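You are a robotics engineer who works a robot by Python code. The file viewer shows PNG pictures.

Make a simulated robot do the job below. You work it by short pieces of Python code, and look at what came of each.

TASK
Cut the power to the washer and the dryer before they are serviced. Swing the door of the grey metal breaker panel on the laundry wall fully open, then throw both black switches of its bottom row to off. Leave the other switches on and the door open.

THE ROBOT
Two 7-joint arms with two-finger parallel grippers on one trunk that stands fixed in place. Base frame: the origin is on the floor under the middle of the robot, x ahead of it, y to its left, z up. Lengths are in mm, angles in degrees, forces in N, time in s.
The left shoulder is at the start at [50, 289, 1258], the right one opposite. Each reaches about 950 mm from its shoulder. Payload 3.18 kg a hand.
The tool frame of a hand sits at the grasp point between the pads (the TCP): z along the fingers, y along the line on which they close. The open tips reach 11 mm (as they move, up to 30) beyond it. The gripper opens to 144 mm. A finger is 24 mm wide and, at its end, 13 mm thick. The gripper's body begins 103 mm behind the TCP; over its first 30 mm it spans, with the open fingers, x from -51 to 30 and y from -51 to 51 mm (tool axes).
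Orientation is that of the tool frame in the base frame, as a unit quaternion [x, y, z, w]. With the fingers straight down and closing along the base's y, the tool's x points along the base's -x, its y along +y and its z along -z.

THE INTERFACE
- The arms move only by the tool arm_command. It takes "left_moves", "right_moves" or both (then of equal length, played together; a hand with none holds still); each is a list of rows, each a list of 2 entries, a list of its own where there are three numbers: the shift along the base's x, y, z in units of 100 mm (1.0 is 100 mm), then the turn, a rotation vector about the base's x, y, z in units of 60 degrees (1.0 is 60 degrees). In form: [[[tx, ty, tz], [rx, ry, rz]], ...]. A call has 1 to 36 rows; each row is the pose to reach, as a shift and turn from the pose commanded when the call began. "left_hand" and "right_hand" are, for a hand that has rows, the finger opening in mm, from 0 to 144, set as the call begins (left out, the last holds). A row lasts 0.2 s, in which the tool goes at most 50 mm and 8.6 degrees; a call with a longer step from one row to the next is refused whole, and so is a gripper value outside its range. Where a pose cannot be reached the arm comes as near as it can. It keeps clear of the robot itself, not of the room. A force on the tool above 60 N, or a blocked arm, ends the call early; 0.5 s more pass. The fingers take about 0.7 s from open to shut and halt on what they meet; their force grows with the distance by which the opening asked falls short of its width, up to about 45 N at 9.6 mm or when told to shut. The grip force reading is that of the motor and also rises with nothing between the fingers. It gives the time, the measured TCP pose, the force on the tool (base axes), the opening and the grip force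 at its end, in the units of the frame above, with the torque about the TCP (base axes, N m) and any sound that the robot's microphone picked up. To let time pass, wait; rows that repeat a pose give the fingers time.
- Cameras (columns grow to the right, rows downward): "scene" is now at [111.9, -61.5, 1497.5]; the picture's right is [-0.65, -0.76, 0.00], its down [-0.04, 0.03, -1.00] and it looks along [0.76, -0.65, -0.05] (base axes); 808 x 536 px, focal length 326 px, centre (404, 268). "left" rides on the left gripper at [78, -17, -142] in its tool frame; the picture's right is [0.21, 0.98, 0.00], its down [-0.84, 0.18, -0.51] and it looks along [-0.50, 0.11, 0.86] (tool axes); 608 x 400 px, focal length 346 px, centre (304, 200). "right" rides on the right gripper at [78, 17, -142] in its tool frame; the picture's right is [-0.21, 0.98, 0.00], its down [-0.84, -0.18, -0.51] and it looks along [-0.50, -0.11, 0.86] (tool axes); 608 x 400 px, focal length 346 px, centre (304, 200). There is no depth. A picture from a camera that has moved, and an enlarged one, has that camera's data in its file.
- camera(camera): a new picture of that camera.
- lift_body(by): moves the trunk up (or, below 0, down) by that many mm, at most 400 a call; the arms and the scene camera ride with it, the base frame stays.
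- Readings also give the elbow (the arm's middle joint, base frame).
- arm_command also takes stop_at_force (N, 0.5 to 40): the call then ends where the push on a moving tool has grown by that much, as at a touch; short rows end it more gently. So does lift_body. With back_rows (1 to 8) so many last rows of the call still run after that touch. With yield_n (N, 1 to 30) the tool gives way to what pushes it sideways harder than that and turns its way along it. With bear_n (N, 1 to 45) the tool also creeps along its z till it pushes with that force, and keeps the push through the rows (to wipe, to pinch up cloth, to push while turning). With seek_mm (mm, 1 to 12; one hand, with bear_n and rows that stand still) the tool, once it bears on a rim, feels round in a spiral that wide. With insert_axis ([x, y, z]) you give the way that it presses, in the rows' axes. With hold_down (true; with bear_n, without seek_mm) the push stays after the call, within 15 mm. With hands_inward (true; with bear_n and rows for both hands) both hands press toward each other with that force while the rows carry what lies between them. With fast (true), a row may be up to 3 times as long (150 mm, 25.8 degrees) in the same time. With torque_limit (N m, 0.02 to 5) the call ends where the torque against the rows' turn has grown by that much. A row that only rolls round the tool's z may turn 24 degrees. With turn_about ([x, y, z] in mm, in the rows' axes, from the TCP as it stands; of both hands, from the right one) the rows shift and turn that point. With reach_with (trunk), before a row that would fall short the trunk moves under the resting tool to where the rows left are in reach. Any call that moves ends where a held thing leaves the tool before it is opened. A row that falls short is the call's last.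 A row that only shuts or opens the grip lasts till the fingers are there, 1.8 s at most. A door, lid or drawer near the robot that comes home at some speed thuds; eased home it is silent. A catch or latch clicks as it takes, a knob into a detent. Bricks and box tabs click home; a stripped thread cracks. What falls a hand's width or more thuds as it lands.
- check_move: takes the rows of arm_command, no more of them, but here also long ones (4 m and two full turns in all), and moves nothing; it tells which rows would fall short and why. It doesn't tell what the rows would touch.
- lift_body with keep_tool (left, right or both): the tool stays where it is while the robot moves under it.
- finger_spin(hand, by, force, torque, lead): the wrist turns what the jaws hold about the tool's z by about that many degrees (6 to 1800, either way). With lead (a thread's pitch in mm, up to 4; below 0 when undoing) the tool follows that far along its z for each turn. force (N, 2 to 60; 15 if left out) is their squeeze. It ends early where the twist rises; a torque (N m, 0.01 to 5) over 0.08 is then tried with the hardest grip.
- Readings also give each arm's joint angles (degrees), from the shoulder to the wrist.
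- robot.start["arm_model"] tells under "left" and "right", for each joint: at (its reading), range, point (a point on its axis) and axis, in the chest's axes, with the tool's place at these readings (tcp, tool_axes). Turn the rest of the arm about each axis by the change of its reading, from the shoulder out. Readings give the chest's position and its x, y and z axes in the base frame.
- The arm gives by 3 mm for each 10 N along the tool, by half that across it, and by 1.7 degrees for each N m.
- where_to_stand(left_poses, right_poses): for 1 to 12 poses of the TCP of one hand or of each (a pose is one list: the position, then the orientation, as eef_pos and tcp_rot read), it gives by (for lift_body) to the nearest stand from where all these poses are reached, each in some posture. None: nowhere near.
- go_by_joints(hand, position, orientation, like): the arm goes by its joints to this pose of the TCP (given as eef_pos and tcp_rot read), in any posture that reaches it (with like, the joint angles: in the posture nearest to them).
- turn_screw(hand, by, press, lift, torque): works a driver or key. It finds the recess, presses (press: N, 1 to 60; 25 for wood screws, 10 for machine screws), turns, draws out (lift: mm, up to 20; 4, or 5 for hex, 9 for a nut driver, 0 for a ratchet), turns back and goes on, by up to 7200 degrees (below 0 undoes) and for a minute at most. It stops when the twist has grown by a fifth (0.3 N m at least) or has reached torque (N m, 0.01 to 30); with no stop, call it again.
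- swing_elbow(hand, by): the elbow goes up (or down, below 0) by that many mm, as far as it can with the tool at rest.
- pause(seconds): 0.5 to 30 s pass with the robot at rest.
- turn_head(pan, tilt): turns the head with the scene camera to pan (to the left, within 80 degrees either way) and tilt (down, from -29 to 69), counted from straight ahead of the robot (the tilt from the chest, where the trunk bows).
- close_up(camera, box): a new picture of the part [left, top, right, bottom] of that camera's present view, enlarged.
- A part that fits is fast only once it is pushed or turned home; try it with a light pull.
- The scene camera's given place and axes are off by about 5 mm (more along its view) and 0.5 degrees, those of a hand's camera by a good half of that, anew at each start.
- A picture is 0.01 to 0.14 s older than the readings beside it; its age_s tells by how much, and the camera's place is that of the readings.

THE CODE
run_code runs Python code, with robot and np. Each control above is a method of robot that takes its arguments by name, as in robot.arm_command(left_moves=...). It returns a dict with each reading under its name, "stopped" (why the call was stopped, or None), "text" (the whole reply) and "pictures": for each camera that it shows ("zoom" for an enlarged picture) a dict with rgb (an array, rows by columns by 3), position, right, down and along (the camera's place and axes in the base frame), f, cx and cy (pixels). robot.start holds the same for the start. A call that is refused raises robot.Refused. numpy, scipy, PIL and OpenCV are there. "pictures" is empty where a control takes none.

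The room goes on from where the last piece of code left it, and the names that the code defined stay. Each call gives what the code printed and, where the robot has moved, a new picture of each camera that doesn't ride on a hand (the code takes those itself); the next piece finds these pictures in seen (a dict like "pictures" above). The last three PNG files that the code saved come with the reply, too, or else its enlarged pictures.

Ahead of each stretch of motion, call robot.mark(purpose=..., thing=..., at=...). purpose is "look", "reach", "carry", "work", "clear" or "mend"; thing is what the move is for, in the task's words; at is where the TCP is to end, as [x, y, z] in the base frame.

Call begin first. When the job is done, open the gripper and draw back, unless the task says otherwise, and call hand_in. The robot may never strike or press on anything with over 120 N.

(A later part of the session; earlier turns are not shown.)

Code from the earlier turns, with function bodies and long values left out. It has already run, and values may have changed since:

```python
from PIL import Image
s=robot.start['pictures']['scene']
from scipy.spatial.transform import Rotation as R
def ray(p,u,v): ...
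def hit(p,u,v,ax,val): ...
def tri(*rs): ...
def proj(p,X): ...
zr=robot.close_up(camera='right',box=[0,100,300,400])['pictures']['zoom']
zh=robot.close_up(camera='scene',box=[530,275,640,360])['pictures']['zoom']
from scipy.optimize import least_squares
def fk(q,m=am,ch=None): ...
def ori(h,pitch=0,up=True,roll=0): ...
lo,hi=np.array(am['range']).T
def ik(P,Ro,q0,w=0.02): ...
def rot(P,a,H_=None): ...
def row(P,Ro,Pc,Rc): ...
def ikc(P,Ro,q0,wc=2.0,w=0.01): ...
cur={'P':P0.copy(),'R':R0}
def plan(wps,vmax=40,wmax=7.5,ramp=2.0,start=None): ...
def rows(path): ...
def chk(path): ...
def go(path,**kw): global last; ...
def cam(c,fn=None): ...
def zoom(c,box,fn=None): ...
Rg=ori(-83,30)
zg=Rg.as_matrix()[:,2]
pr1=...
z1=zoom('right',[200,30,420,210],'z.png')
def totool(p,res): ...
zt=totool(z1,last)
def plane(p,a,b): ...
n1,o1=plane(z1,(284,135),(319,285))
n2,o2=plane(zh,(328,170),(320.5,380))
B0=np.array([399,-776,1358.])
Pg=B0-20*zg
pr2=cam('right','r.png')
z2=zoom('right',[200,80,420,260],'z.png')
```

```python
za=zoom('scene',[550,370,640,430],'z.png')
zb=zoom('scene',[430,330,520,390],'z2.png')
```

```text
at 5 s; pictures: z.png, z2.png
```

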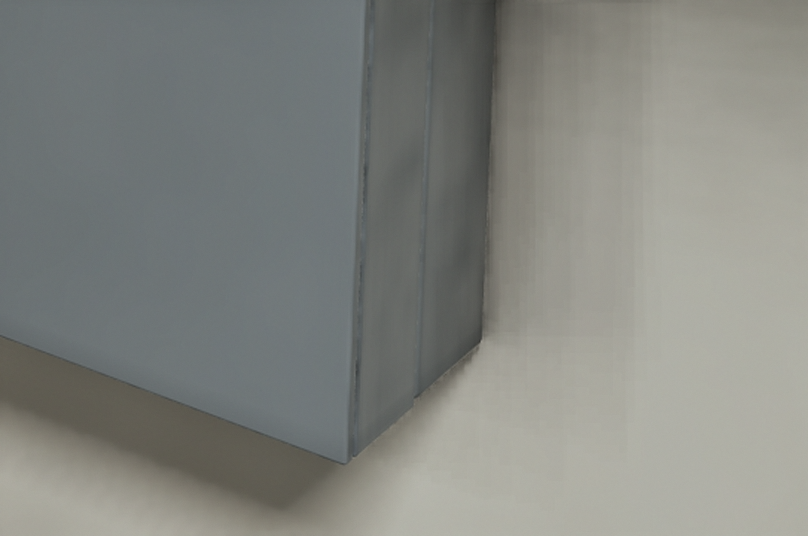

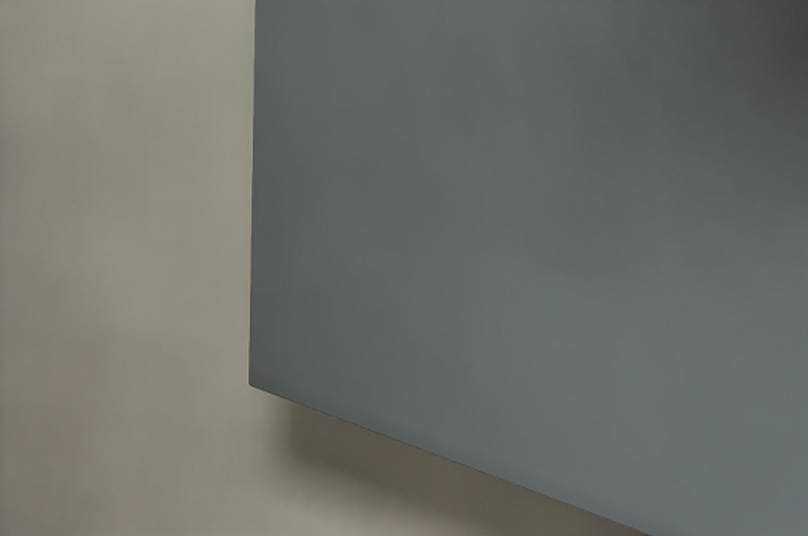

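```python
H=np.array([725,-804,0.]);B0=np.array([399.8,-777,1358.]);D=16
Pg=B0-D*zg
robot.mark(purpose='reach',thing='handle of the breaker panel door',at=[float(x) for x in Pg])
go([(Pg,Rg)]*3,right_hand=0)
z3=zoom('right',[200,80,420,260],'z.png')
def arc(a,h,pt=30):
    Ra=ori(h,pt);return rot(B0,a)-D*Ra.as_matrix()[:,2],Ra
for A,h1 in ((38,-92),(42,-92),(42,-96),(45,-94)):
    w=[arc(a,-83+(h1+83)*a/A) for a in np.linspace(A/8,A,8)]
    Pe,Re=w[-1];ze=Re.as_matrix()[:,2]
    w+=[(Pe-25*ze,Re),(Pe-55*ze+[-10,0,0],ori(h1+8,33))]
    print(A,h1,chk(w))
```

```text
time: 6.3
right_eef_pos: [398.4, -760.2, 1366.5]
right_tcp_rot: [0.649, -0.574, 0.373, 0.332]
right_ft_force: [-2.9, 0.1, 0.8]
right_mean force: [-2.1, -0.27, 0.41]
right_moment: [0.01, -0.05, -0.14]
right_opening: 9.9
right_grasp_force: 44.8
right_joint angles: [11.1, 129.6, -5.4, 105.4, -145.7, 109.5, 57.8]
right_elbow: [33.3, -570.8, 1487.7]
right joints allow a turn about the tool's z of: [130.0, -240.0]
chest position: [29.4, -0.7, 1258.2] 
stopped: None
38 -92 every row is in reach
42 -92 every row is in reach
42 -96 every row is in reach
45 -94 right hand would fall short: row 9 (row 9: joint 2, 5 at its end (1 is at the shoulder); short by 10.0 mm and 1.0 degrees; another posture of the arm reaches the last pose; with reach_with the robot looks for a place from which the rows are in reach)
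at 6 s; pictures: scene, z.png
```

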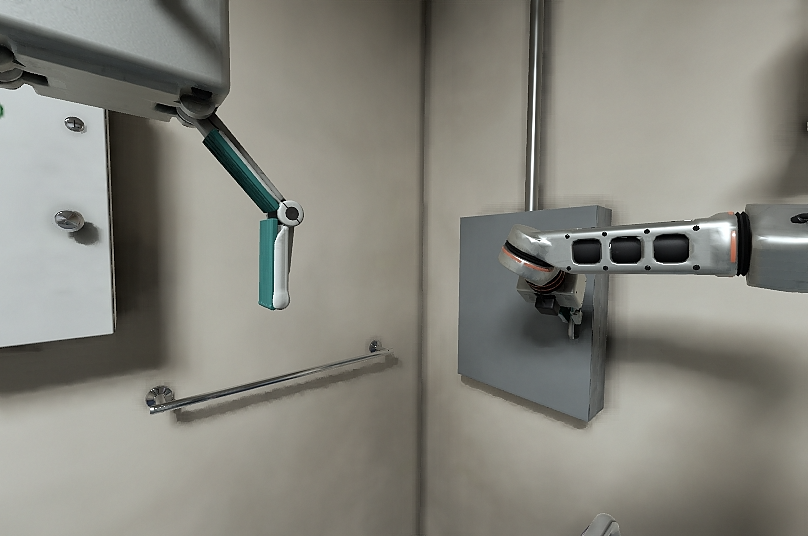

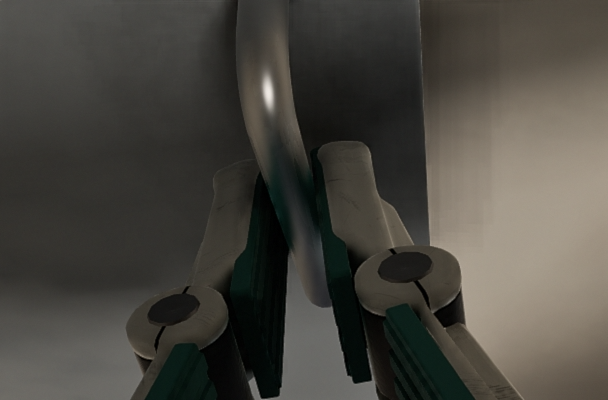

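```python
B0=np.array([399.2,-776.5,1358.])
A,h1=41,-96
fa=lambda a:arc(a,-83+(h1+83)*a/A)
robot.mark(purpose='work',thing='door of the breaker panel',at=[float(x) for x in fa(A)[0]])
r=go([fa(a) for a in (0.6,1.6,3.2,5.5,8.5,11.5,14)])
if r['stopped'] is None and np.linalg.norm(r['right_ft_force'])<14 and r['right_opening']>8:
    r=go([fa(a) for a in (16,19,23,27,31,35,38,40,41)])
pr3=cam('right','r.png')
```

```text
time: 8.7
right_eef_pos: [414.5, -682.5, 1365.8]
right_tcp_rot: [0.625, -0.599, 0.363, 0.345]
right_ft_force: [-0.6, 1.0, -0.4]
right_moment: [-0.16, -0.17, -0.02]
right_opening: 9.9
right_grasp_force: 44.6
right_joint angles: [1.0, 136.7, 4.4, 108.5, -142.3, 119.0, 64.7]
right_elbow: [75.1, -535.1, 1523.1]
right joints allow a turn about the tool's z of: [120.0, -240.0]
chest position: [29.9, -1.1, 1258.7] 
stopped: None
time: 10.9
right_eef_pos: [498.5, -552.4, 1367.0]
right_tcp_rot: [-0.577, 0.644, -0.338, -0.373]
right_ft_force: [0.6, -0.3, 3.7]
right_moment: [-0.23, -0.09, -0.18]
right_opening: 9.9
right_grasp_force: 44.8
right_joint angles: [-26.6, 147.1, 30.6, 93.3, -152.7, 147.7, 57.8]
right_elbow: [213.9, -472.1, 1526.3]
right joints allow a turn about the tool's z of: [120.0, -230.0]
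chest position: [29.6, -0.7, 1258.9] 
stopped: None
at 11 s; pictures: scene, r.png
```

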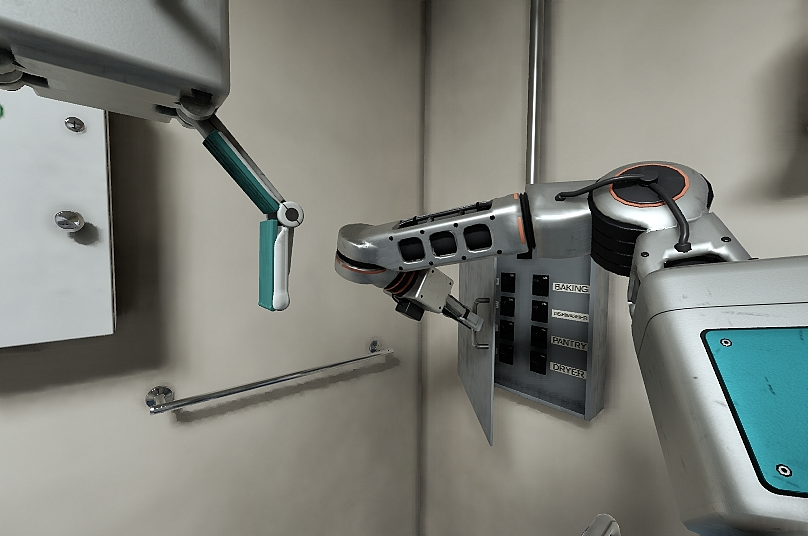

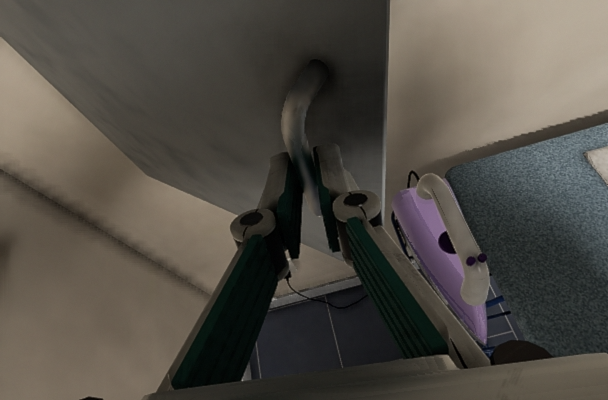

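```python
zs1=zoom('scene',[470,250,620,400],'z.png')
zs2=zoom('scene',[485,315,575,385],'z2.png')
print('edge',rot([370,-802,1358],41),proj(pr3,rot([368,-802,1132],41)),proj(pr3,rot([368,-802,1450],41)))
```

```text
edge [ 458.39 -569.59 1358.  ] [378.737 279.753] [377.282 -47.665]
at 11 s; pictures: z.png, z2.png
```

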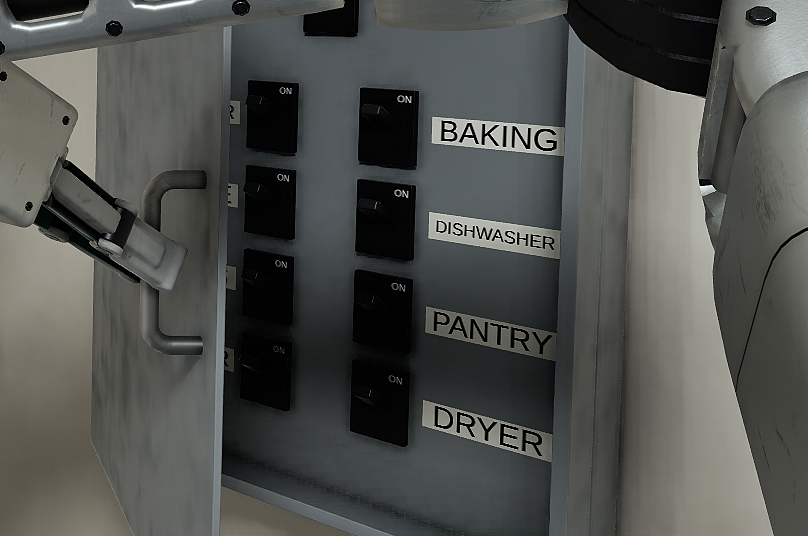

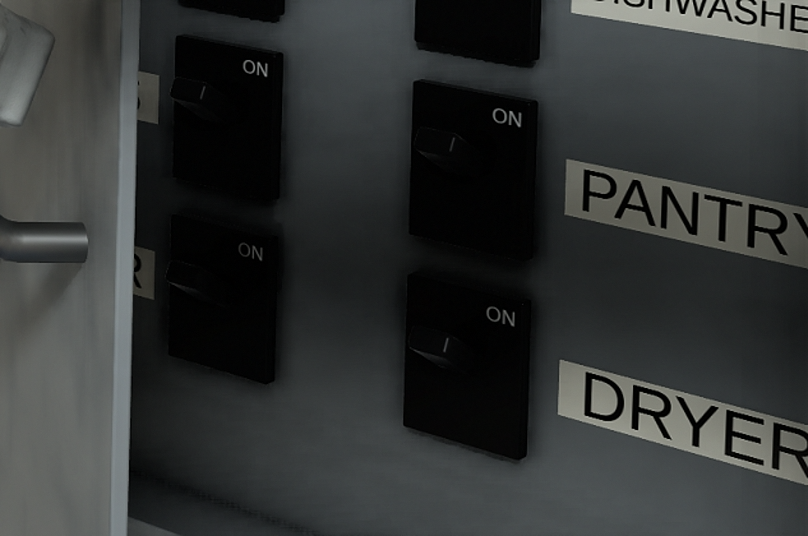

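```python
TIP=27
def tp(T,h,pt,roll=0):
    Ra=ori(h,pt,True,roll);return np.array(T,float)-TIP*Ra.as_matrix()[:,2],Ra
def handpts(op):
    L=[]
    for z_,w in ((27,13),(15,13),(0,15),(-15,20),(-28,28),(-40,30),(-60,34),(-80,40)):
        for x in (-12,12):
            for sg in (-1,1):
                for y in (op/2,op/2+w/2,op/2+w):L.append((x,sg*y,z_))
    for z_ in (-103,-135,-170):
        for x in (-51,30):
            for y in (-55,0,55):L.append((x,y,z_))
    for y in (-8,42):L+= [(100,y,-135),(100,y,-170)]
    return np.array(L,float)
def segd(P,a,b):
    P=P[:,:2];a=a[:2];b=b[:2];t=np.clip((P-a)@(b-a)/((b-a)@(b-a)),0,1);return np.linalg.norm(P-a-t[:,None]*(b-a),axis=1).min()
def clear(P,Ro,a,op):
    X=P+Ro.apply(handpts(op))
    return round(segd(X,H,rot([368,-804,0],a))-2),round(segd(X,rot([399,-804,0],a),rot(B0,a))-5)
w=[tp((497,-549,1366),-94,31),tp((462,-528,1368),-75,33),tp((412,-556,1364),-50,35),tp((420,-610,1360),-24,35),tp((462,-634,1358),-8,35)]
path=plan(w,vmax=28,wmax=7.5)
print(len(path),chk(path))
q=np.array(last['right_joint angles'])
for P,Ro in path:
    q,e=ikc(P,Ro,q,wc=0.5,w=0.03);print(P.round(),clear(P,Ro,41,22),q.round(),round(e,1),fk(q)[2][3].round())
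push=[tp(rot([725-305,-804-13,1358],a),-8,35) for a in (41,55,70,85,100,110,120)]
print(chk(path+push))
```

```text
15 every row is in reach
[ 499. -546. 1371.] (7, 0) [ -27.  147.   32.   93. -155.  150.   55.] 0.0 [ 216. -474. 1527.]
[ 498. -525. 1380.] (22, 13) [ -27.  147.   37.   93. -160.  157.   49.] 0.0 [ 217. -472. 1527.]
[ 485. -510. 1385.] (28, 26) [ -23.  145.   39.  100. -157.  153.   51.] 0.0 [ 195. -485. 1531.]
[ 469. -506. 1384.] (29, 33) [ -19.  140.   40.  108. -155.  149.   52.] 0.0 [ 168. -506. 1528.]
[ 452. -507. 1382.] (31, 39) [ -14.  135.   40.  115. -153.  145.   52.] 0.0 [ 140. -530. 1518.]
[ 434. -511. 1381.] (32, 46) [  -8.  130.   39.  121. -151.  141.   50.] 0.0 [ 109. -556. 1501.]
[ 416. -521. 1380.] (31, 53) [  -1.  124.   37.  126. -150.  137.   45.] 0.0 [  77. -582. 1476.]
[ 401. -534. 1380.] (31, 57) [   9.  117.   32.  129. -149.  134.   38.] 0.0 [  49. -607. 1439.]
[ 392. -550. 1379.] (29, 56) [  20.  109.   26.  131. -149.  132.   29.] 0.0 [  31. -629. 1393.]
[ 389. -568. 1378.] (28, 53) [  35.  101.   16.  130. -152.  133.   16.] 0.0 [  29. -645. 1341.]
[ 391. -585. 1377.] (27, 47) [  61.  102.  -10.  128. -142.  120.   13.] 0.1 [   2. -646. 1320.]
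[ 400. -601. 1376.] (27, 38) [  72.  105.  -24.  124. -132.  108.   10.] 0.0 [ -21. -644. 1311.]
[ 415. -615. 1375.] (25, 26) [  77.  106.  -31.  119. -124.   99.    3.] 0.0 [ -26. -644. 1304.]
[ 432. -626. 1374.] (21, 18) [  78.  105.  -34.  114. -118.   94.   -4.] 0.0 [ -20. -646. 1299.]
[ 440. -631. 1373.] (18, 17) [  79.  104.  -35.  111. -116.   92.   -8.] 0.0 [ -16. -647. 1297.]
every row is in reach
at 11 s; pictures: scene
```

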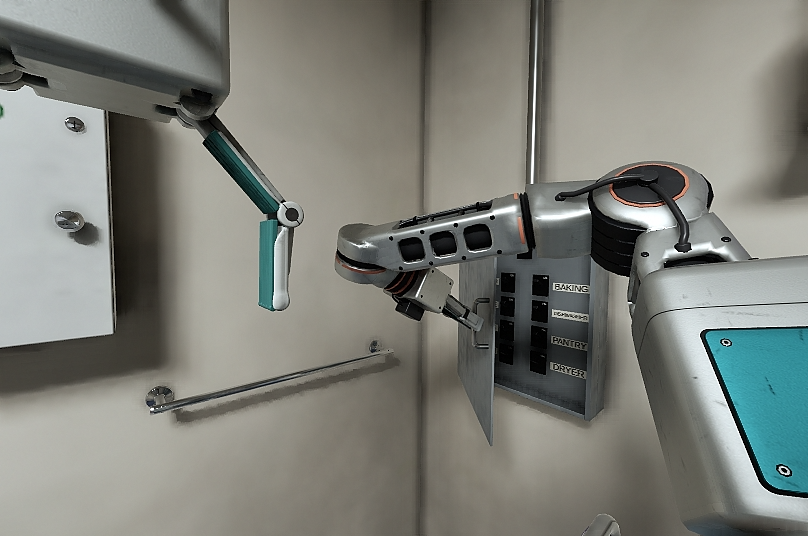

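```python
robot.mark(purpose='clear',thing='handle of the breaker panel door',at=[float(x) for x in cur['P']])
go([(cur['P'],cur['R'])],right_hand=22)
robot.mark(purpose='reach',thing='inner face of the breaker panel door',at=[float(x) for x in path[-1][0]])
go(path)
pr4=cam('right','r.png');res4=last
```

```text
time: 11.9
right_eef_pos: [498.7, -552.1, 1366.9]
right_tcp_rot: [-0.577, 0.644, -0.338, -0.373]
right_ft_force: [0.2, -0.4, -0.7]
right_mean force: [0.31, -0.16, 0.32]
right_moment: [0.01, -0.02, -0.01]
right_opening: 22.3
right_grasp_force: 0.1
right_joint angles: [-26.5, 147.1, 30.6, 93.3, -152.6, 147.7, 57.8]
right_elbow: [213.9, -472.1, 1526.3]
right joints allow a turn about the tool's z of: [120.0, -230.0]
chest position: [29.9, -0.9, 1258.8] 
stopped: None
time: 15.6
right_eef_pos: [440.1, -627.6, 1372.8]
right_tcp_rot: [0.885, -0.06, 0.46, 0.033]
right_ft_force: [-0.5, -0.4, 0.7]
right_moment: [-0.02, 0.03, 0.03]
right_opening: 22.3
right_grasp_force: 0.0
right_joint angles: [83.8, 102.5, -38.6, 111.7, -118.1, 95.3, -9.2]
right_elbow: [-4.5, -648.9, 1290.0]
right joints allow a turn about the tool's z of: [180.0, -170.0]
chest position: [30.0, -1.0, 1258.8] 
stopped: None
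at 16 s; pictures: scene, r.png
```

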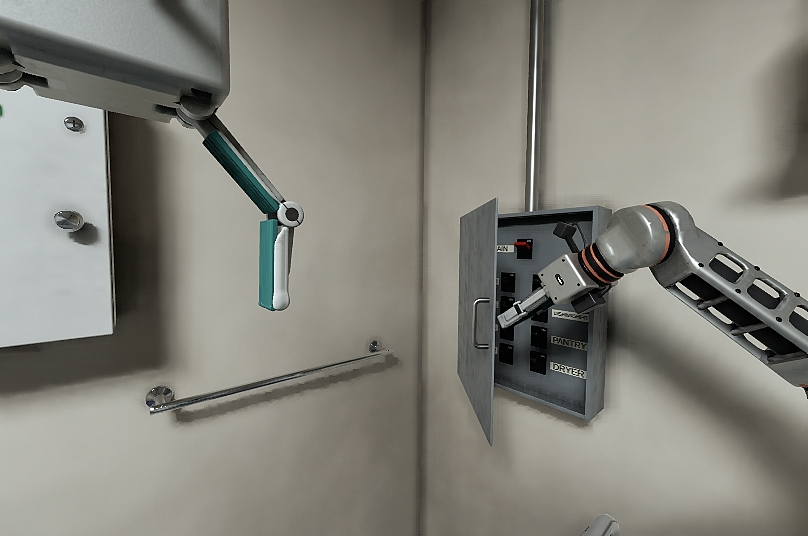

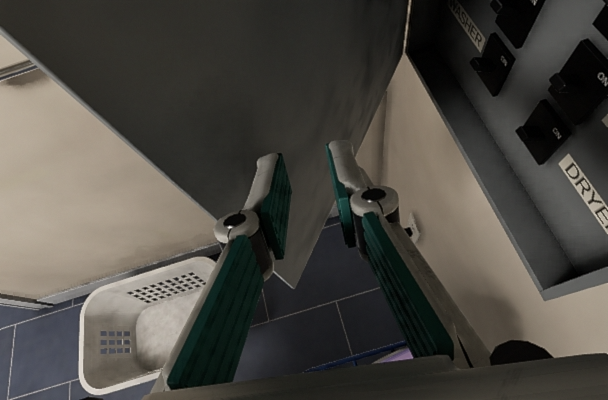

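```python
def bright(p,fn,g=0.45):
    Image.fromarray((255*(p['rgb']/255.)**g).astype(np.uint8)).save(fn)
z4=zoom('right',[440,20,608,180]);bright(z4,'z.png')
def pushpose(a,h=None):
    h=-8-(a-41)*0.2 if h is None else h
    return tp(rot([725-308,-804-12,1358],a),h,35)
pp=[pushpose(a) for a in (38,39.5,41,43,46,50,54.5,59,63.5,68,72,76,79.5,82,84,85)]
print(chk(pp))
robot.mark(purpose='work',thing='door of the breaker panel',at=[float(x) for x in pp[-1][0]])
go(pp,right_hand=0)
pr5=cam('right','r.png')
```

```text
every row is in reach
time: 19.2
right_eef_pos: [666.1, -491.3, 1373.9]
right_tcp_rot: [0.879, -0.127, 0.455, 0.066]
right_ft_force: [-0.3, -0.7, -0.3]
right_moment: [-0.03, 0.02, 0.05]
right_opening: 0.0
right_grasp_force: 31.0
right_joint angles: [103.8, 60.3, -65.5, 96.2, -155.3, 107.5, 9.5]
right_elbow: [246.6, -589.3, 1322.4]
right joints allow a turn about the tool's z of: [170.0, -200.0]
chest position: [29.9, 1.0, 1258.4] 
stopped: None
at 19 s; pictures: scene, z.png, r.png
```

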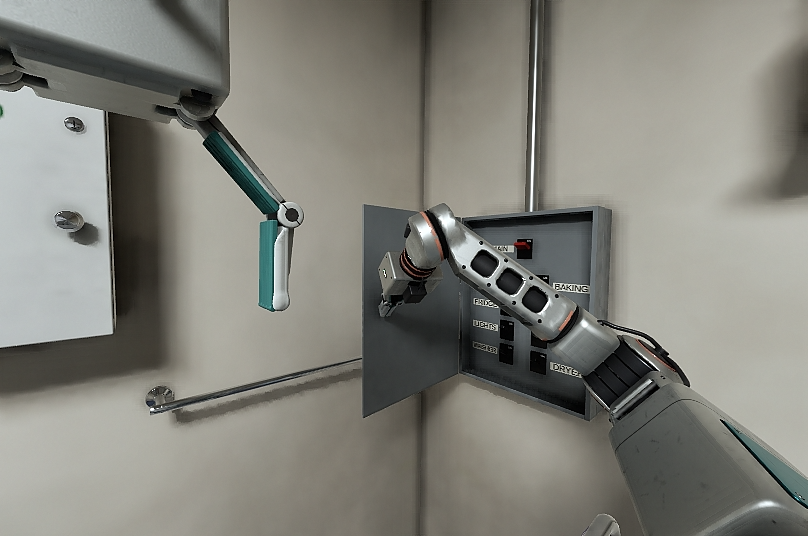

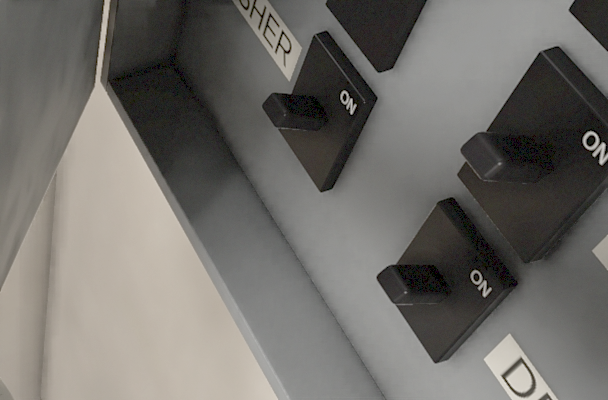

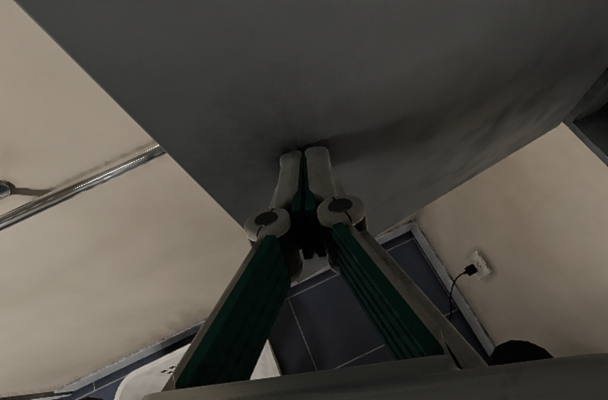

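```python
def doorang(p,u,v,z=1133):
    X=hit(p,u,v,2,z);d=X-H;return round(float(np.degrees(np.arctan2(d[1],-d[0]))),1),round(float(np.hypot(d[0],d[1])))
print(doorang(seen['scene'],363,418))
pp=[pushpose(a,-17) for a in np.arange(86,121,1.0)]
t=chk(pp);print(t)
if 'every row' in t:
    robot.mark(purpose='work',thing='door of the breaker panel',at=[float(x) for x in pushpose(105,-17)[0]])
    go(pp,stop_at_force=6)
    pr6=cam('right','r.png')
```

```text
(86.3, 358)
every row is in reach
time: 27.3
right_eef_pos: [848.6, -521.9, 1373.6]
right_tcp_rot: [0.879, -0.13, 0.455, 0.068]
right_ft_force: [-0.6, -0.5, 0.8]
right_moment: [0.01, -0.01, 0.0]
right_opening: 0.0
right_grasp_force: 30.8
right_joint angles: [107.8, 33.8, -73.9, 40.7, -143.3, 79.3, -0.3]
right_elbow: [353.7, -465.6, 1362.6]
right joints allow a turn about the tool's z of: [180.0, -180.0]
chest position: [30.0, 1.2, 1258.3] 
stopped: None
at 27 s; pictures: scene, r.png
```

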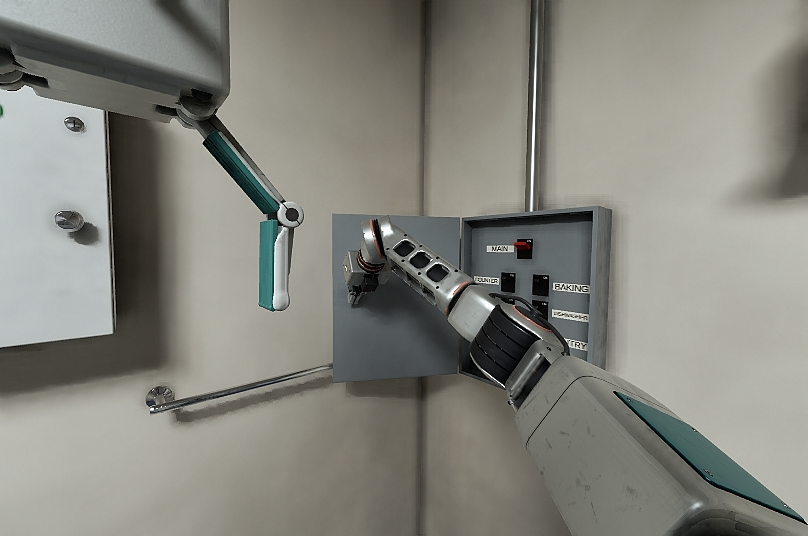

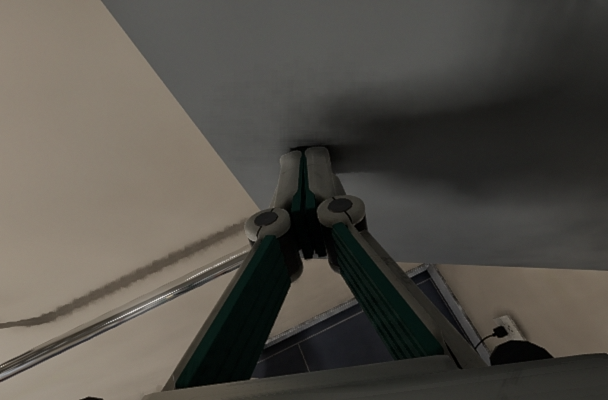

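```python
print(doorang(seen['scene'],333,382.5))
n1,o1=plane(pr6,(2,373),(240,256));n2,o2=plane(s,(170,405.5),(330,367));n3,o3=plane(pr5,(2,220),(160,150))
for yy in (-300,-500):
    print(np.linalg.solve(np.array([n1,n2,[0,1,0]]),[n1@o1,n2@o2,yy]),np.linalg.solve(np.array([n1,n3,[0,1,0]]),[n1@o1,n3@o3,yy]))
for a in (121,124,127,130,135):print(a,rot([369,-802,1186],a),rot(B0,a))
zz=zoom('scene',[300,280,420,400],'z.png')
pp=[pushpose(a,-17) for a in np.arange(120.7,134,0.7)]
print(chk(pp))
```

```text
(122.0, 370)
[ 905.06  -300.    1186.704] [ 909.345 -300.    1176.002]
[ 908.457 -500.    1183.198] [ 916.765 -500.    1162.447]
121 [ 910.068 -499.879 1186.   ] [ 916.372 -538.898 1358.   ]
124 [ 925.731 -509.981 1186.   ] [ 929.984 -549.277 1358.   ]
127 [ 940.843 -520.889 1186.   ] [ 943.034 -560.354 1358.   ]
130 [ 955.364 -532.574 1186.   ] [ 955.486 -572.099 1358.   ]
135 [ 978.144 -553.684 1186.   ] [ 974.821 -593.07  1358.   ]
right hand would fall short: row 9, 10, 11, 12, 13, 14, 15, 16, 17, 18, 19 (row 9: the arm is stretched; short by 6.0 mm and 0.0 degrees; no clear posture reaches the last pose from here; with reach_with the robot looks for a place from which the rows are in reach)
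at 27 s; pictures: scene, z.png
```

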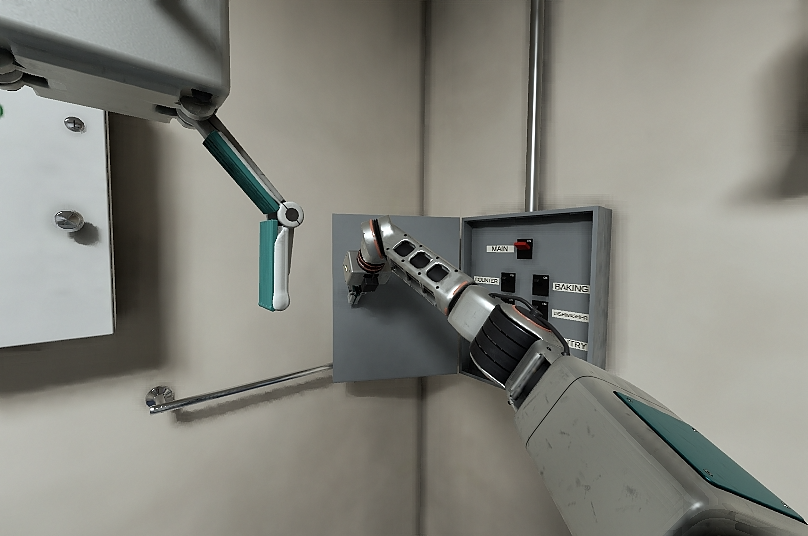

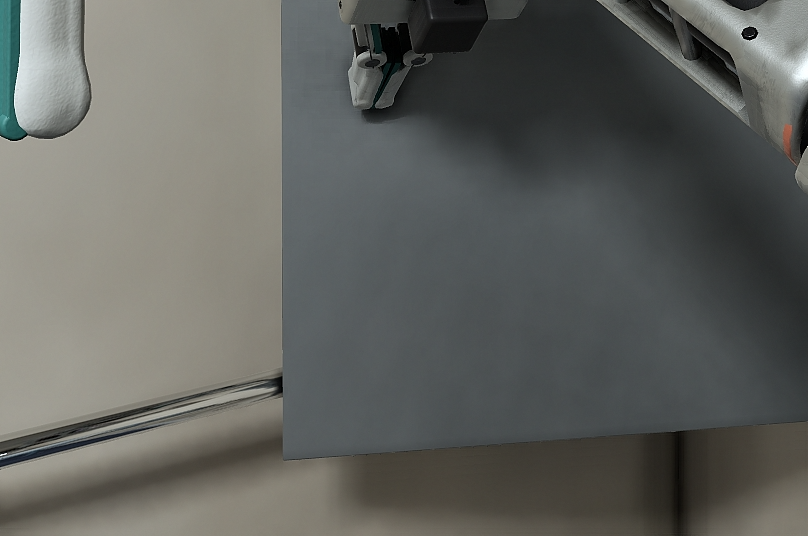

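```python
pp=[pushpose(a,-17) for a in np.arange(120.4,124.5,0.4)]
t=chk(pp);print(t)
if 'every row' in t:
    robot.mark(purpose='work',thing='door of the breaker panel',at=[float(x) for x in pushpose(122,-17)[0]])
    go(pp,stop_at_force=3)
    pr6=cam('right','r.png')
```

```text
every row is in reach
time: 28.3
right_eef_pos: [849.0, -523.4, 1373.6]
right_tcp_rot: [0.879, -0.13, 0.454, 0.069]
right_ft_force: [-1.5, 0.3, -0.6]
right_moment: [-0.01, 0.02, 0.0]
right_opening: 0.0
right_grasp_force: 30.8
right_joint angles: [107.9, 33.5, -73.9, 39.9, -143.2, 79.0, -0.6]
right_elbow: [350.7, -462.5, 1365.6]
right joints allow a turn about the tool's z of: [180.0, -180.0]
chest position: [29.7, 1.3, 1258.3]
stopped in row 3 (right hand): the force on the tool changed by as much as was asked; the commanded pose now lies on the row's line, as far along as the tool got 
stopped: stopped in row 3 (right hand): the force on the tool changed by as much as was asked; the commanded pose now lies on the row's line, as far along as the tool got
at 28 s; pictures: scene, r.png
```

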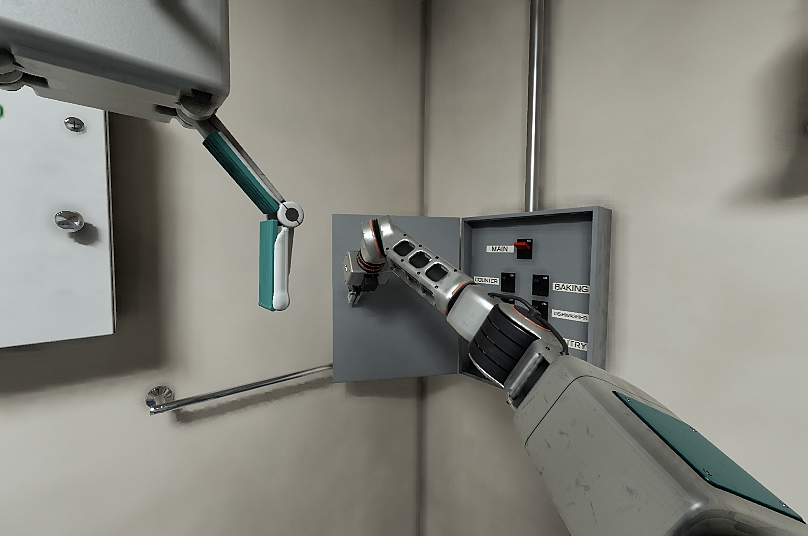

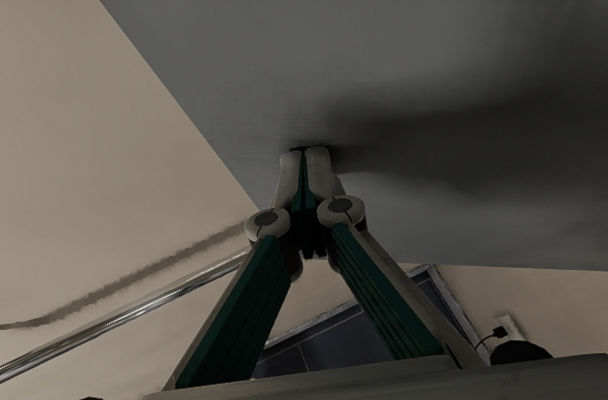

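```python
bright(zs2,'z.png',0.4)
print('dryer ON',tri(ray(zs2,500.5,317),ray(z4,480.5,283.5)))
print('washer ON',tri(ray(zs2,250.5,252),ray(z4,348.5,102.5)))
print('pantry ON',tri(ray(zs2,507,117.5),ray(z4,597,148)))
print('dryer plate br',tri(ray(zs2,519,461),ray(z4,436,363)),'tr',tri(ray(zs2,525,302),ray(z4,504,287)),'tl',tri(ray(zs2,408,272),ray(z4,441,199)))
print('washer plate br',tri(ray(zs2,268,383),ray(z4,321,192)),'tl',tri(ray(zs2,172,214),ray(z4,316,33)))
print('dryer tip',tri(ray(zs2,428,338),ray(z4,393,283)))
print('washer tip',tri(ray(zs2,181,273),ray(z4,275,109)))
print('pantry tip',tri(ray(zs2,434,139),ray(z4,480,155)))
```

```text
dryer ON (array([ 490.347, -840.578, 1239.047]), [3.6173329451244034, 3.6173329451244003])
washer ON (array([ 580.629, -841.292, 1238.565]), [4.265208787472726, 4.265208787472917])
pantry ON (array([ 489.569, -839.833, 1304.585]), [3.3251743993745095, 3.325174399374491])
dryer plate br (array([ 484.103, -842.467, 1193.044]), [3.6472607328516533, 3.647260732851701]) tr (array([ 483.32 , -841.466, 1245.65 ]), [3.168556514954196, 3.1685565149541883]) tl (array([ 523.01 , -842.286, 1245.463]), [3.7664469735927137, 3.766446973592636])
washer plate br (array([ 573.536, -841.808, 1193.896]), [3.9748012974860862, 3.974801297485946]) tl (array([ 613.667, -843.201, 1244.241]), [4.374447529560372, 4.374447529560383])
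dryer tip (array([ 503.61 , -819.728, 1232.982]), [3.892129717082619, 3.8921297170826077])
washer tip (array([ 594.729, -820.759, 1231.46 ]), [4.708672218784928, 4.70867221878514])
pantry tip (array([ 502.86 , -818.561, 1298.207]), [3.4247224194134223, 3.4247224194132757])
at 28 s; pictures: z.png
```

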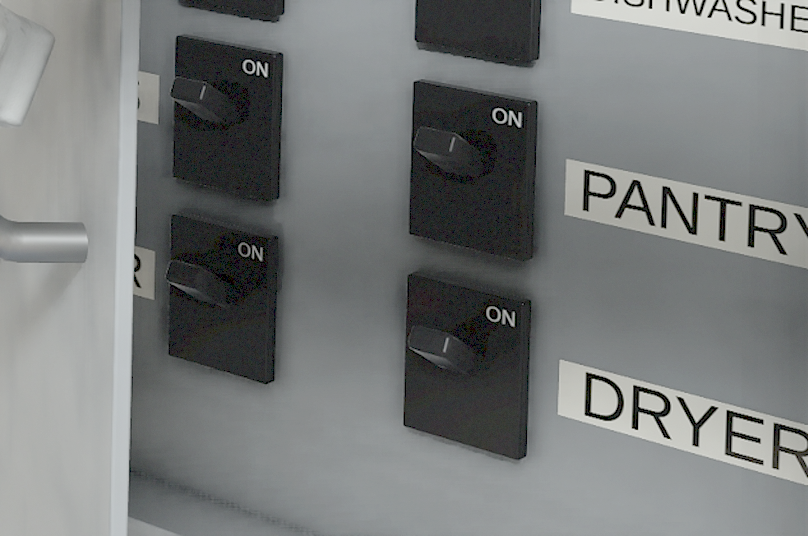

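```python
qn=np.array(last['right_joint angles'])
for h,pt in ((-85,15),(-75,15),(-65,15),(-85,25),(-75,25),(-65,25),(-55,20)):
    w=[tp((760,-600,1320),(h-17)/2+10,30),tp((585,-775,1260),h,pt)]
    path=plan(w)
    more=[tp((592,-830,1256),h,pt),tp((592,-830,1225),h,pt),tp((590,-800,1230),h,pt),tp((500,-800,1256),h,pt),tp((502,-830,1256),h,pt),tp((502,-830,1225),h,pt),tp((490,-750,1260),h,pt)]
    q=qn.copy();o=[]
    for i,(P,Ro) in enumerate(path+more):
        q,e=ikc(P,Ro,q,wc=0.5,w=0.03)
        if i-len(path) in (-1,1,5):o.append((q.round().astype(int).tolist(),round(float(e),1)))
    print(h,pt,len(path),chk(path+more)[:170],'\n    ',o)
```

```text
-85 15 11 right hand would fall short: row 9, 10, 11, 12, 13, 14, 15, 16, 17, 18 (row 9: joint 3, 5 at its end (1 is at the shoulder); short by 20.0 mm and 4.0 degrees; another pos 
     [([133, 48, -147, 76, -164, 112, 67], 30.4), ([127, 51, -147, 70, -164, 103, 72], 21.5), ([135, 59, -147, 77, -164, 109, 64], 78.1)]
-75 15 11 right hand would fall short: row 9, 10, 11, 12, 13, 14, 15, 16, 17, 18 (row 9: joint 3, 5 at its end (1 is at the shoulder); short by 31.0 mm and 5.0 degrees; another pos 
     [([139, 55, -147, 84, -164, 104, 66], 43.5), ([133, 58, -147, 77, -164, 94, 70], 37.7), ([143, 66, -147, 84, -164, 101, 59], 91.2)]
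-65 15 11 right hand would fall short: row 9, 10, 11, 12, 13, 14, 15, 16, 17, 18 (row 9: joint 3, 5 at its end (1 is at the shoulder); short by 38.0 mm and 6.0 degrees; another pos 
     [([145, 63, -147, 91, -164, 96, 62], 52.2), ([140, 66, -147, 84, -164, 85, 65], 47.8), ([153, 77, -147, 90, -164, 92, 49], 96.9)]
-85 25 11 right hand would fall short: row 15, 16, 17, 18 (row 15: joint 3, 5 at its end (1 is at the shoulder); short by 72.0 mm and 1.0 degrees; another posture of the arm reache 
     [([136, 53, -144, 80, -164, 114, 63], 0.0), ([130, 56, -141, 73, -163, 105, 65], 0.0), ([142, 64, -147, 83, -164, 111, 59], 40.9)]
-75 25 11 right hand would fall short: row 11, 15, 16, 17, 18 (row 11: joint 3, 5 at its end (1 is at the shoulder); short by 8.0 mm and 1.0 degrees; another posture of the arm rea 
     [([144, 59, -147, 89, -164, 106, 63], 1.2), ([138, 63, -145, 82, -164, 97, 65], 0.0), ([149, 71, -147, 88, -164, 104, 53], 51.5)]
-65 25 11 right hand would fall short: row 10, 11, 12, 13, 14, 15, 16, 17, 18 (row 10: joint 3, 5 at its end (1 is at the shoulder); short by 7.0 mm and 1.0 degrees; another postur 
     [([149, 67, -147, 94, -164, 98, 57], 8.1), ([145, 70, -147, 88, -164, 88, 60], 4.0), ([157, 80, -147, 93, -164, 97, 43], 56.3)]
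-55 20 11 right hand would fall short: row 9, 10, 11, 12, 13, 14, 15, 16, 17, 18 (row 9: joint 3, 5 at its end (1 is at the shoulder); short by 6.0 mm and 1.0 degrees; another post 
     [([154, 75, -147, 98, -164, 88, 52], 30.3), ([150, 78, -147, 91, -164, 77, 54], 24.9), ([18, 117, -31, 111, -164, 67, 80], 0.3)]
at 28 s; pictures: scene
```

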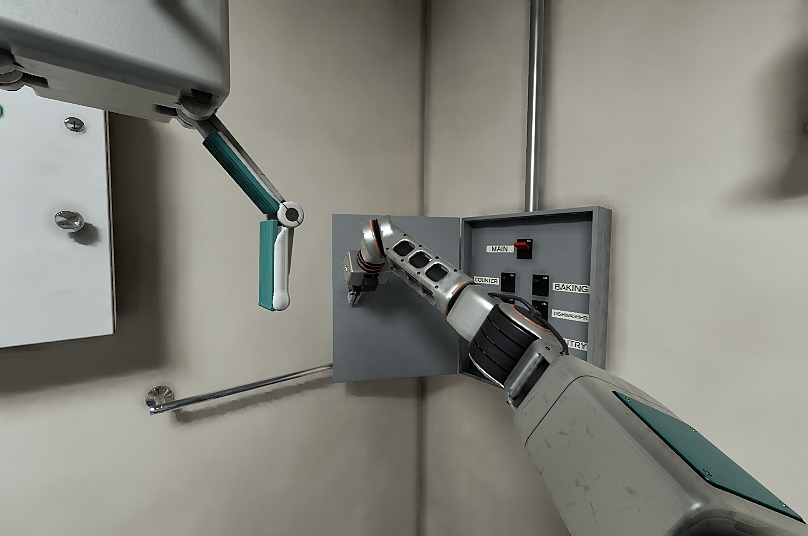

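```python
def ikf(P,Ro,q0,j,val):
    q0=np.clip(np.array(q0,float),lo+1,hi-1)
    def f(q):
        p,r,_=fk(q)
        return np.r_[p-P,300*(R.from_matrix(r)*Ro.inv()).as_rotvec(),0.3*(q[j]-val)]
    r=least_squares(f,q0,bounds=(lo,hi),max_nfev=80);return r.x,np.linalg.norm(r.fun[:6])
HS,PS=-82,15
goals=[]
for j3 in (20,0,-20,-40,-60,-80):
    q,e=ikf(*tp((585,-770,1262),HS,PS),[70,30,j3,85,20,-110,-100],2,j3)
    q2,e2=ikc(*tp((502,-830,1225),HS,PS),q,wc=0.5,w=0.03)
    goals.append(q);print(q.round(),round(e,1),fk(q)[2][3].round(),'| dryer',q2.round(),round(e2,1),fk(q2)[2][3].round())
def simj(qa,qb,show=False):
    Pa=fk(qa)[0];Pb=fk(qb)[0];d=(Pb-Pa)/np.linalg.norm(Pb-Pa);off=0;cl=1e9;ym=0;zm=0;zl=1e9
    for t in np.linspace(0,1,21):
        p,r,pts=fk(qa+(qb-qa)*t);X=p+handpts(0)@r.T
        tt=np.clip((p-Pa)@d,0,np.linalg.norm(Pb-Pa))
        off=max(off,np.linalg.norm(p-Pa-tt*d));cl=min(cl,segd(X,H,rot([368,-804,0],120)));ym=min(ym,X[:,1].min());zm=max(zm,p[2]);zl=min(zl,p[2])
        if show:print(p.round(),r[:,2].round(2),pts[3].round(),pts[5].round())
    return dict(off=round(off),door=round(cl),ymin=round(ym),zmax=round(zm),zmin=round(zl))
for T,h,pt in (((820,-510,1365),-17,35),((760,-480,1370),-10,25),((740,-440,1370),5,10),((720,-460,1350),0,0)):
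    qa,e=ikc(*tp(T,h,pt),qn,wc=0.5,w=0.03)
    print(T,h,pt,qa.round(),round(e,1))
    for g in goals:print('    ',g[2].round(),simj(qa,g))
```

```text
[  56.   13.   20.   88.  -33.  -95. -125.] 0.0 [ 357. -383. 1083.] | dryer [  45.   18.   29.  100.  -24.  -92. -133.] 0.0 [ 310. -417. 1036.]
[  52.   32.   -0.   88.   -3. -117. -101.] 0.0 [ 313. -481. 1093.] | dryer [  36.   38.   13.  100.    3. -114. -106.] 0.0 [ 240. -520. 1049.]
[  56.   47.  -20.   88.   25. -132.  -78.] 0.0 [ 276. -550. 1139.] | dryer [  34.   59.   -4.  100.   31. -128.  -77.] 0.0 [ 181. -600. 1117.]
[  65.   57.  -40.   88.   45. -138.  -61.] 0.0 [ 254. -585. 1189.] | dryer [  53.   77.  -40.  100.   54. -131.  -54.] 0.0 [ 146. -639. 1216.]
[  77.   62.  -60.   88.   57. -139.  -51.] 0.0 [ 241. -600. 1231.] | dryer [  71.   80.  -63.  100.   58. -129.  -50.] 0.0 [ 141. -643. 1243.]
[  91.   65.  -80.   88.   64. -137.  -45.] 0.0 [ 233. -606. 1268.] | dryer [  88.   81.  -82.  100.   61. -128.  -47.] 0.0 [ 139. -644. 1260.]
(820, -510, 1365) -17 35 [ 109.   43.  -77.   62. -146.   87.    8.] 0.0
     20.0 {'off': 381, 'door': 55, 'ymin': -775, 'zmax': 1708, 'zmin': 1269}
     -0.0 {'off': 296, 'door': 55, 'ymin': -775, 'zmax': 1641, 'zmin': 1269}
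     -20.0 {'off': 238, 'door': 55, 'ymin': -775, 'zmax': 1598, 'zmin': 1269}
     -40.0 {'off': 211, 'door': 45, 'ymin': -775, 'zmax': 1580, 'zmin': 1269}
     -60.0 {'off': 202, 'door': 36, 'ymin': -775, 'zmax': 1573, 'zmin': 1269}
     -80.0 {'off': 202, 'door': 32, 'ymin': -775, 'zmax': 1572, 'zmin': 1269}
(760, -480, 1370) -10 25 [ 104.   58.  -72.   91. -149.   83.   18.] 0.0
     20.0 {'off': 400, 'door': 122, 'ymin': -775, 'zmax': 1738, 'zmin': 1269}
     -0.0 {'off': 319, 'door': 107, 'ymin': -775, 'zmax': 1676, 'zmin': 1269}
     -20.0 {'off': 261, 'door': 88, 'ymin': -775, 'zmax': 1628, 'zmin': 1269}
     -40.0 {'off': 227, 'door': 73, 'ymin': -775, 'zmax': 1600, 'zmin': 1269}
     -60.0 {'off': 208, 'door': 63, 'ymin': -775, 'zmax': 1582, 'zmin': 1269}
     -80.0 {'off': 199, 'door': 57, 'ymin': -775, 'zmax': 1568, 'zmin': 1269}
(740, -440, 1370) 5 10 [  91.   69.  -65.  104. -143.   54.   27.] 0.0
     20.0 {'off': 385, 'door': 131, 'ymin': -775, 'zmax': 1723, 'zmin': 1269}
     -0.0 {'off': 312, 'door': 119, 'ymin': -775, 'zmax': 1663, 'zmin': 1269}
     -20.0 {'off': 263, 'door': 103, 'ymin': -775, 'zmax': 1621, 'zmin': 1269}
     -40.0 {'off': 231, 'door': 90, 'ymin': -775, 'zmax': 1591, 'zmin': 1269}
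     -60.0 {'off': 209, 'door': 79, 'ymin': -775, 'zmax': 1570, 'zmin': 1269}
     -80.0 {'off': 189, 'door': 71, 'ymin': -775, 'zmax': 1552, 'zmin': 1269}
(720, -460, 1350) 0 0 [  51.   65.  -25.  113. -164.   56.   29.] 3.3
     20.0 {'off': 323, 'door': 131, 'ymin': -784, 'zmax': 1631, 'zmin': 1269}
     -0.0 {'off': 280, 'door': 130, 'ymin': -780, 'zmax': 1598, 'zmin': 1269}
     -20.0 {'off': 246, 'door': 110, 'ymin': -778, 'zmax': 1573, 'zmin': 1269}
     -40.0 {'off': 219, 'door': 95, 'ymin': -775, 'zmax': 1554, 'zmin': 1269}
     -60.0 {'off': 196, 'door': 83, 'ymin': -775, 'zmax': 1539, 'zmin': 1269}
     -80.0 {'off': 178, 'door': 74, 'ymin': -775, 'zmax': 1525, 'zmin': 1269}
at 28 s; pictures: none, as the robot has not moved
```

```python
goals2=[]
for j3 in (-30,-45,-60,-80):
    q,e=ikf(*tp((585,-765,1262),HS,PS),[70,50,j3,85,40,-130,-70],2,j3);goals2.append(q)
for T,h,pt in (((830,-490,1320),-10,20),((810,-470,1300),-5,20),((800,-450,1290),0,20),((790,-450,1260),0,25),((810,-460,1280),0,15),((780,-480,1270),-5,25)):
    pa=plan([tp(T,h,pt)]);qa=qn.copy()
    for P,Ro in pa:qa,e=ikc(P,Ro,qa,wc=0.5,w=0.03)
    print(T,h,pt,qa.round(),round(e,1),chk(pa)[:60],[clear(P,Ro,119.8,0)[0] for P,Ro in pa])
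    for g in goals2:print('    ',g[2].round(),simj(qa,g))
```

```text
(830, -490, 1320) -10 20 [  96.   54.  -74.   83. -152.   66.   27.] 0.0 every row is in reach [7, 26, 46, 55]
     -30.0 {'off': 256, 'door': 58, 'ymin': -770, 'zmax': 1571, 'zmin': 1269}
     -45.0 {'off': 237, 'door': 58, 'ymin': -770, 'zmax': 1556, 'zmin': 1269}
     -60.0 {'off': 225, 'door': 58, 'ymin': -770, 'zmax': 1545, 'zmin': 1269}
     -80.0 {'off': 213, 'door': 54, 'ymin': -770, 'zmax': 1535, 'zmin': 1269}
(810, -470, 1300) -5 20 [  93.   59.  -73.   89. -149.   63.   27.] 0.0 every row is in reach [8, 28, 51, 72, 81]
     -30.0 {'off': 269, 'door': 83, 'ymin': -770, 'zmax': 1568, 'zmin': 1269}
     -45.0 {'off': 249, 'door': 74, 'ymin': -770, 'zmax': 1550, 'zmin': 1269}
     -60.0 {'off': 235, 'door': 66, 'ymin': -770, 'zmax': 1538, 'zmin': 1269}
     -80.0 {'off': 220, 'door': 58, 'ymin': -770, 'zmax': 1525, 'zmin': 1269}
(800, -450, 1290) 0 20 [  90.   60.  -71.   92. -145.   59.   24.] 0.0 every row is in reach [10, 34, 62, 87, 99]
     -30.0 {'off': 274, 'door': 85, 'ymin': -770, 'zmax': 1565, 'zmin': 1269}
     -45.0 {'off': 254, 'door': 75, 'ymin': -770, 'zmax': 1547, 'zmin': 1269}
     -60.0 {'off': 240, 'door': 68, 'ymin': -770, 'zmax': 1534, 'zmin': 1269}
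     -80.0 {'off': 224, 'door': 60, 'ymin': -770, 'zmax': 1520, 'zmin': 1269}
(790, -450, 1260) 0 25 [  91.   61.  -73.   93. -142.   63.   22.] 0.0 every row is in reach [8, 29, 52, 76, 97, 107]
     -30.0 {'off': 289, 'door': 83, 'ymin': -770, 'zmax': 1557, 'zmin': 1269}
     -45.0 {'off': 268, 'door': 73, 'ymin': -770, 'zmax': 1538, 'zmin': 1269}
     -60.0 {'off': 253, 'door': 65, 'ymin': -770, 'zmax': 1524, 'zmin': 1269}
     -80.0 {'off': 238, 'door': 58, 'ymin': -770, 'zmax': 1509, 'zmin': 1269}
(810, -460, 1280) 0 15 [  85.   62.  -69.   93. -150.   51.   31.] 0.0 every row is in reach [8, 30, 54, 76, 86]
     -30.0 {'off': 276, 'door': 89, 'ymin': -770, 'zmax': 1553, 'zmin': 1269}
     -45.0 {'off': 256, 'door': 80, 'ymin': -770, 'zmax': 1536, 'zmin': 1269}
     -60.0 {'off': 242, 'door': 71, 'ymin': -770, 'zmax': 1523, 'zmin': 1269}
     -80.0 {'off': 227, 'door': 63, 'ymin': -770, 'zmax': 1510, 'zmin': 1269}
(780, -480, 1270) -5 25 [  93.   63.  -74.   94. -146.   67.   25.] 0.0 every row is in reach [10, 35, 64, 90, 101]
     -30.0 {'off': 288, 'door': 84, 'ymin': -770, 'zmax': 1564, 'zmin': 1269}
     -45.0 {'off': 266, 'door': 74, 'ymin': -770, 'zmax': 1544, 'zmin': 1269}
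     -60.0 {'off': 250, 'door': 67, 'ymin': -770, 'zmax': 1530, 'zmin': 1269}
     -80.0 {'off': 234, 'door': 59, 'ymin': -770, 'zmax': 1514, 'zmin': 1269}
at 28 s; pictures: scene
```

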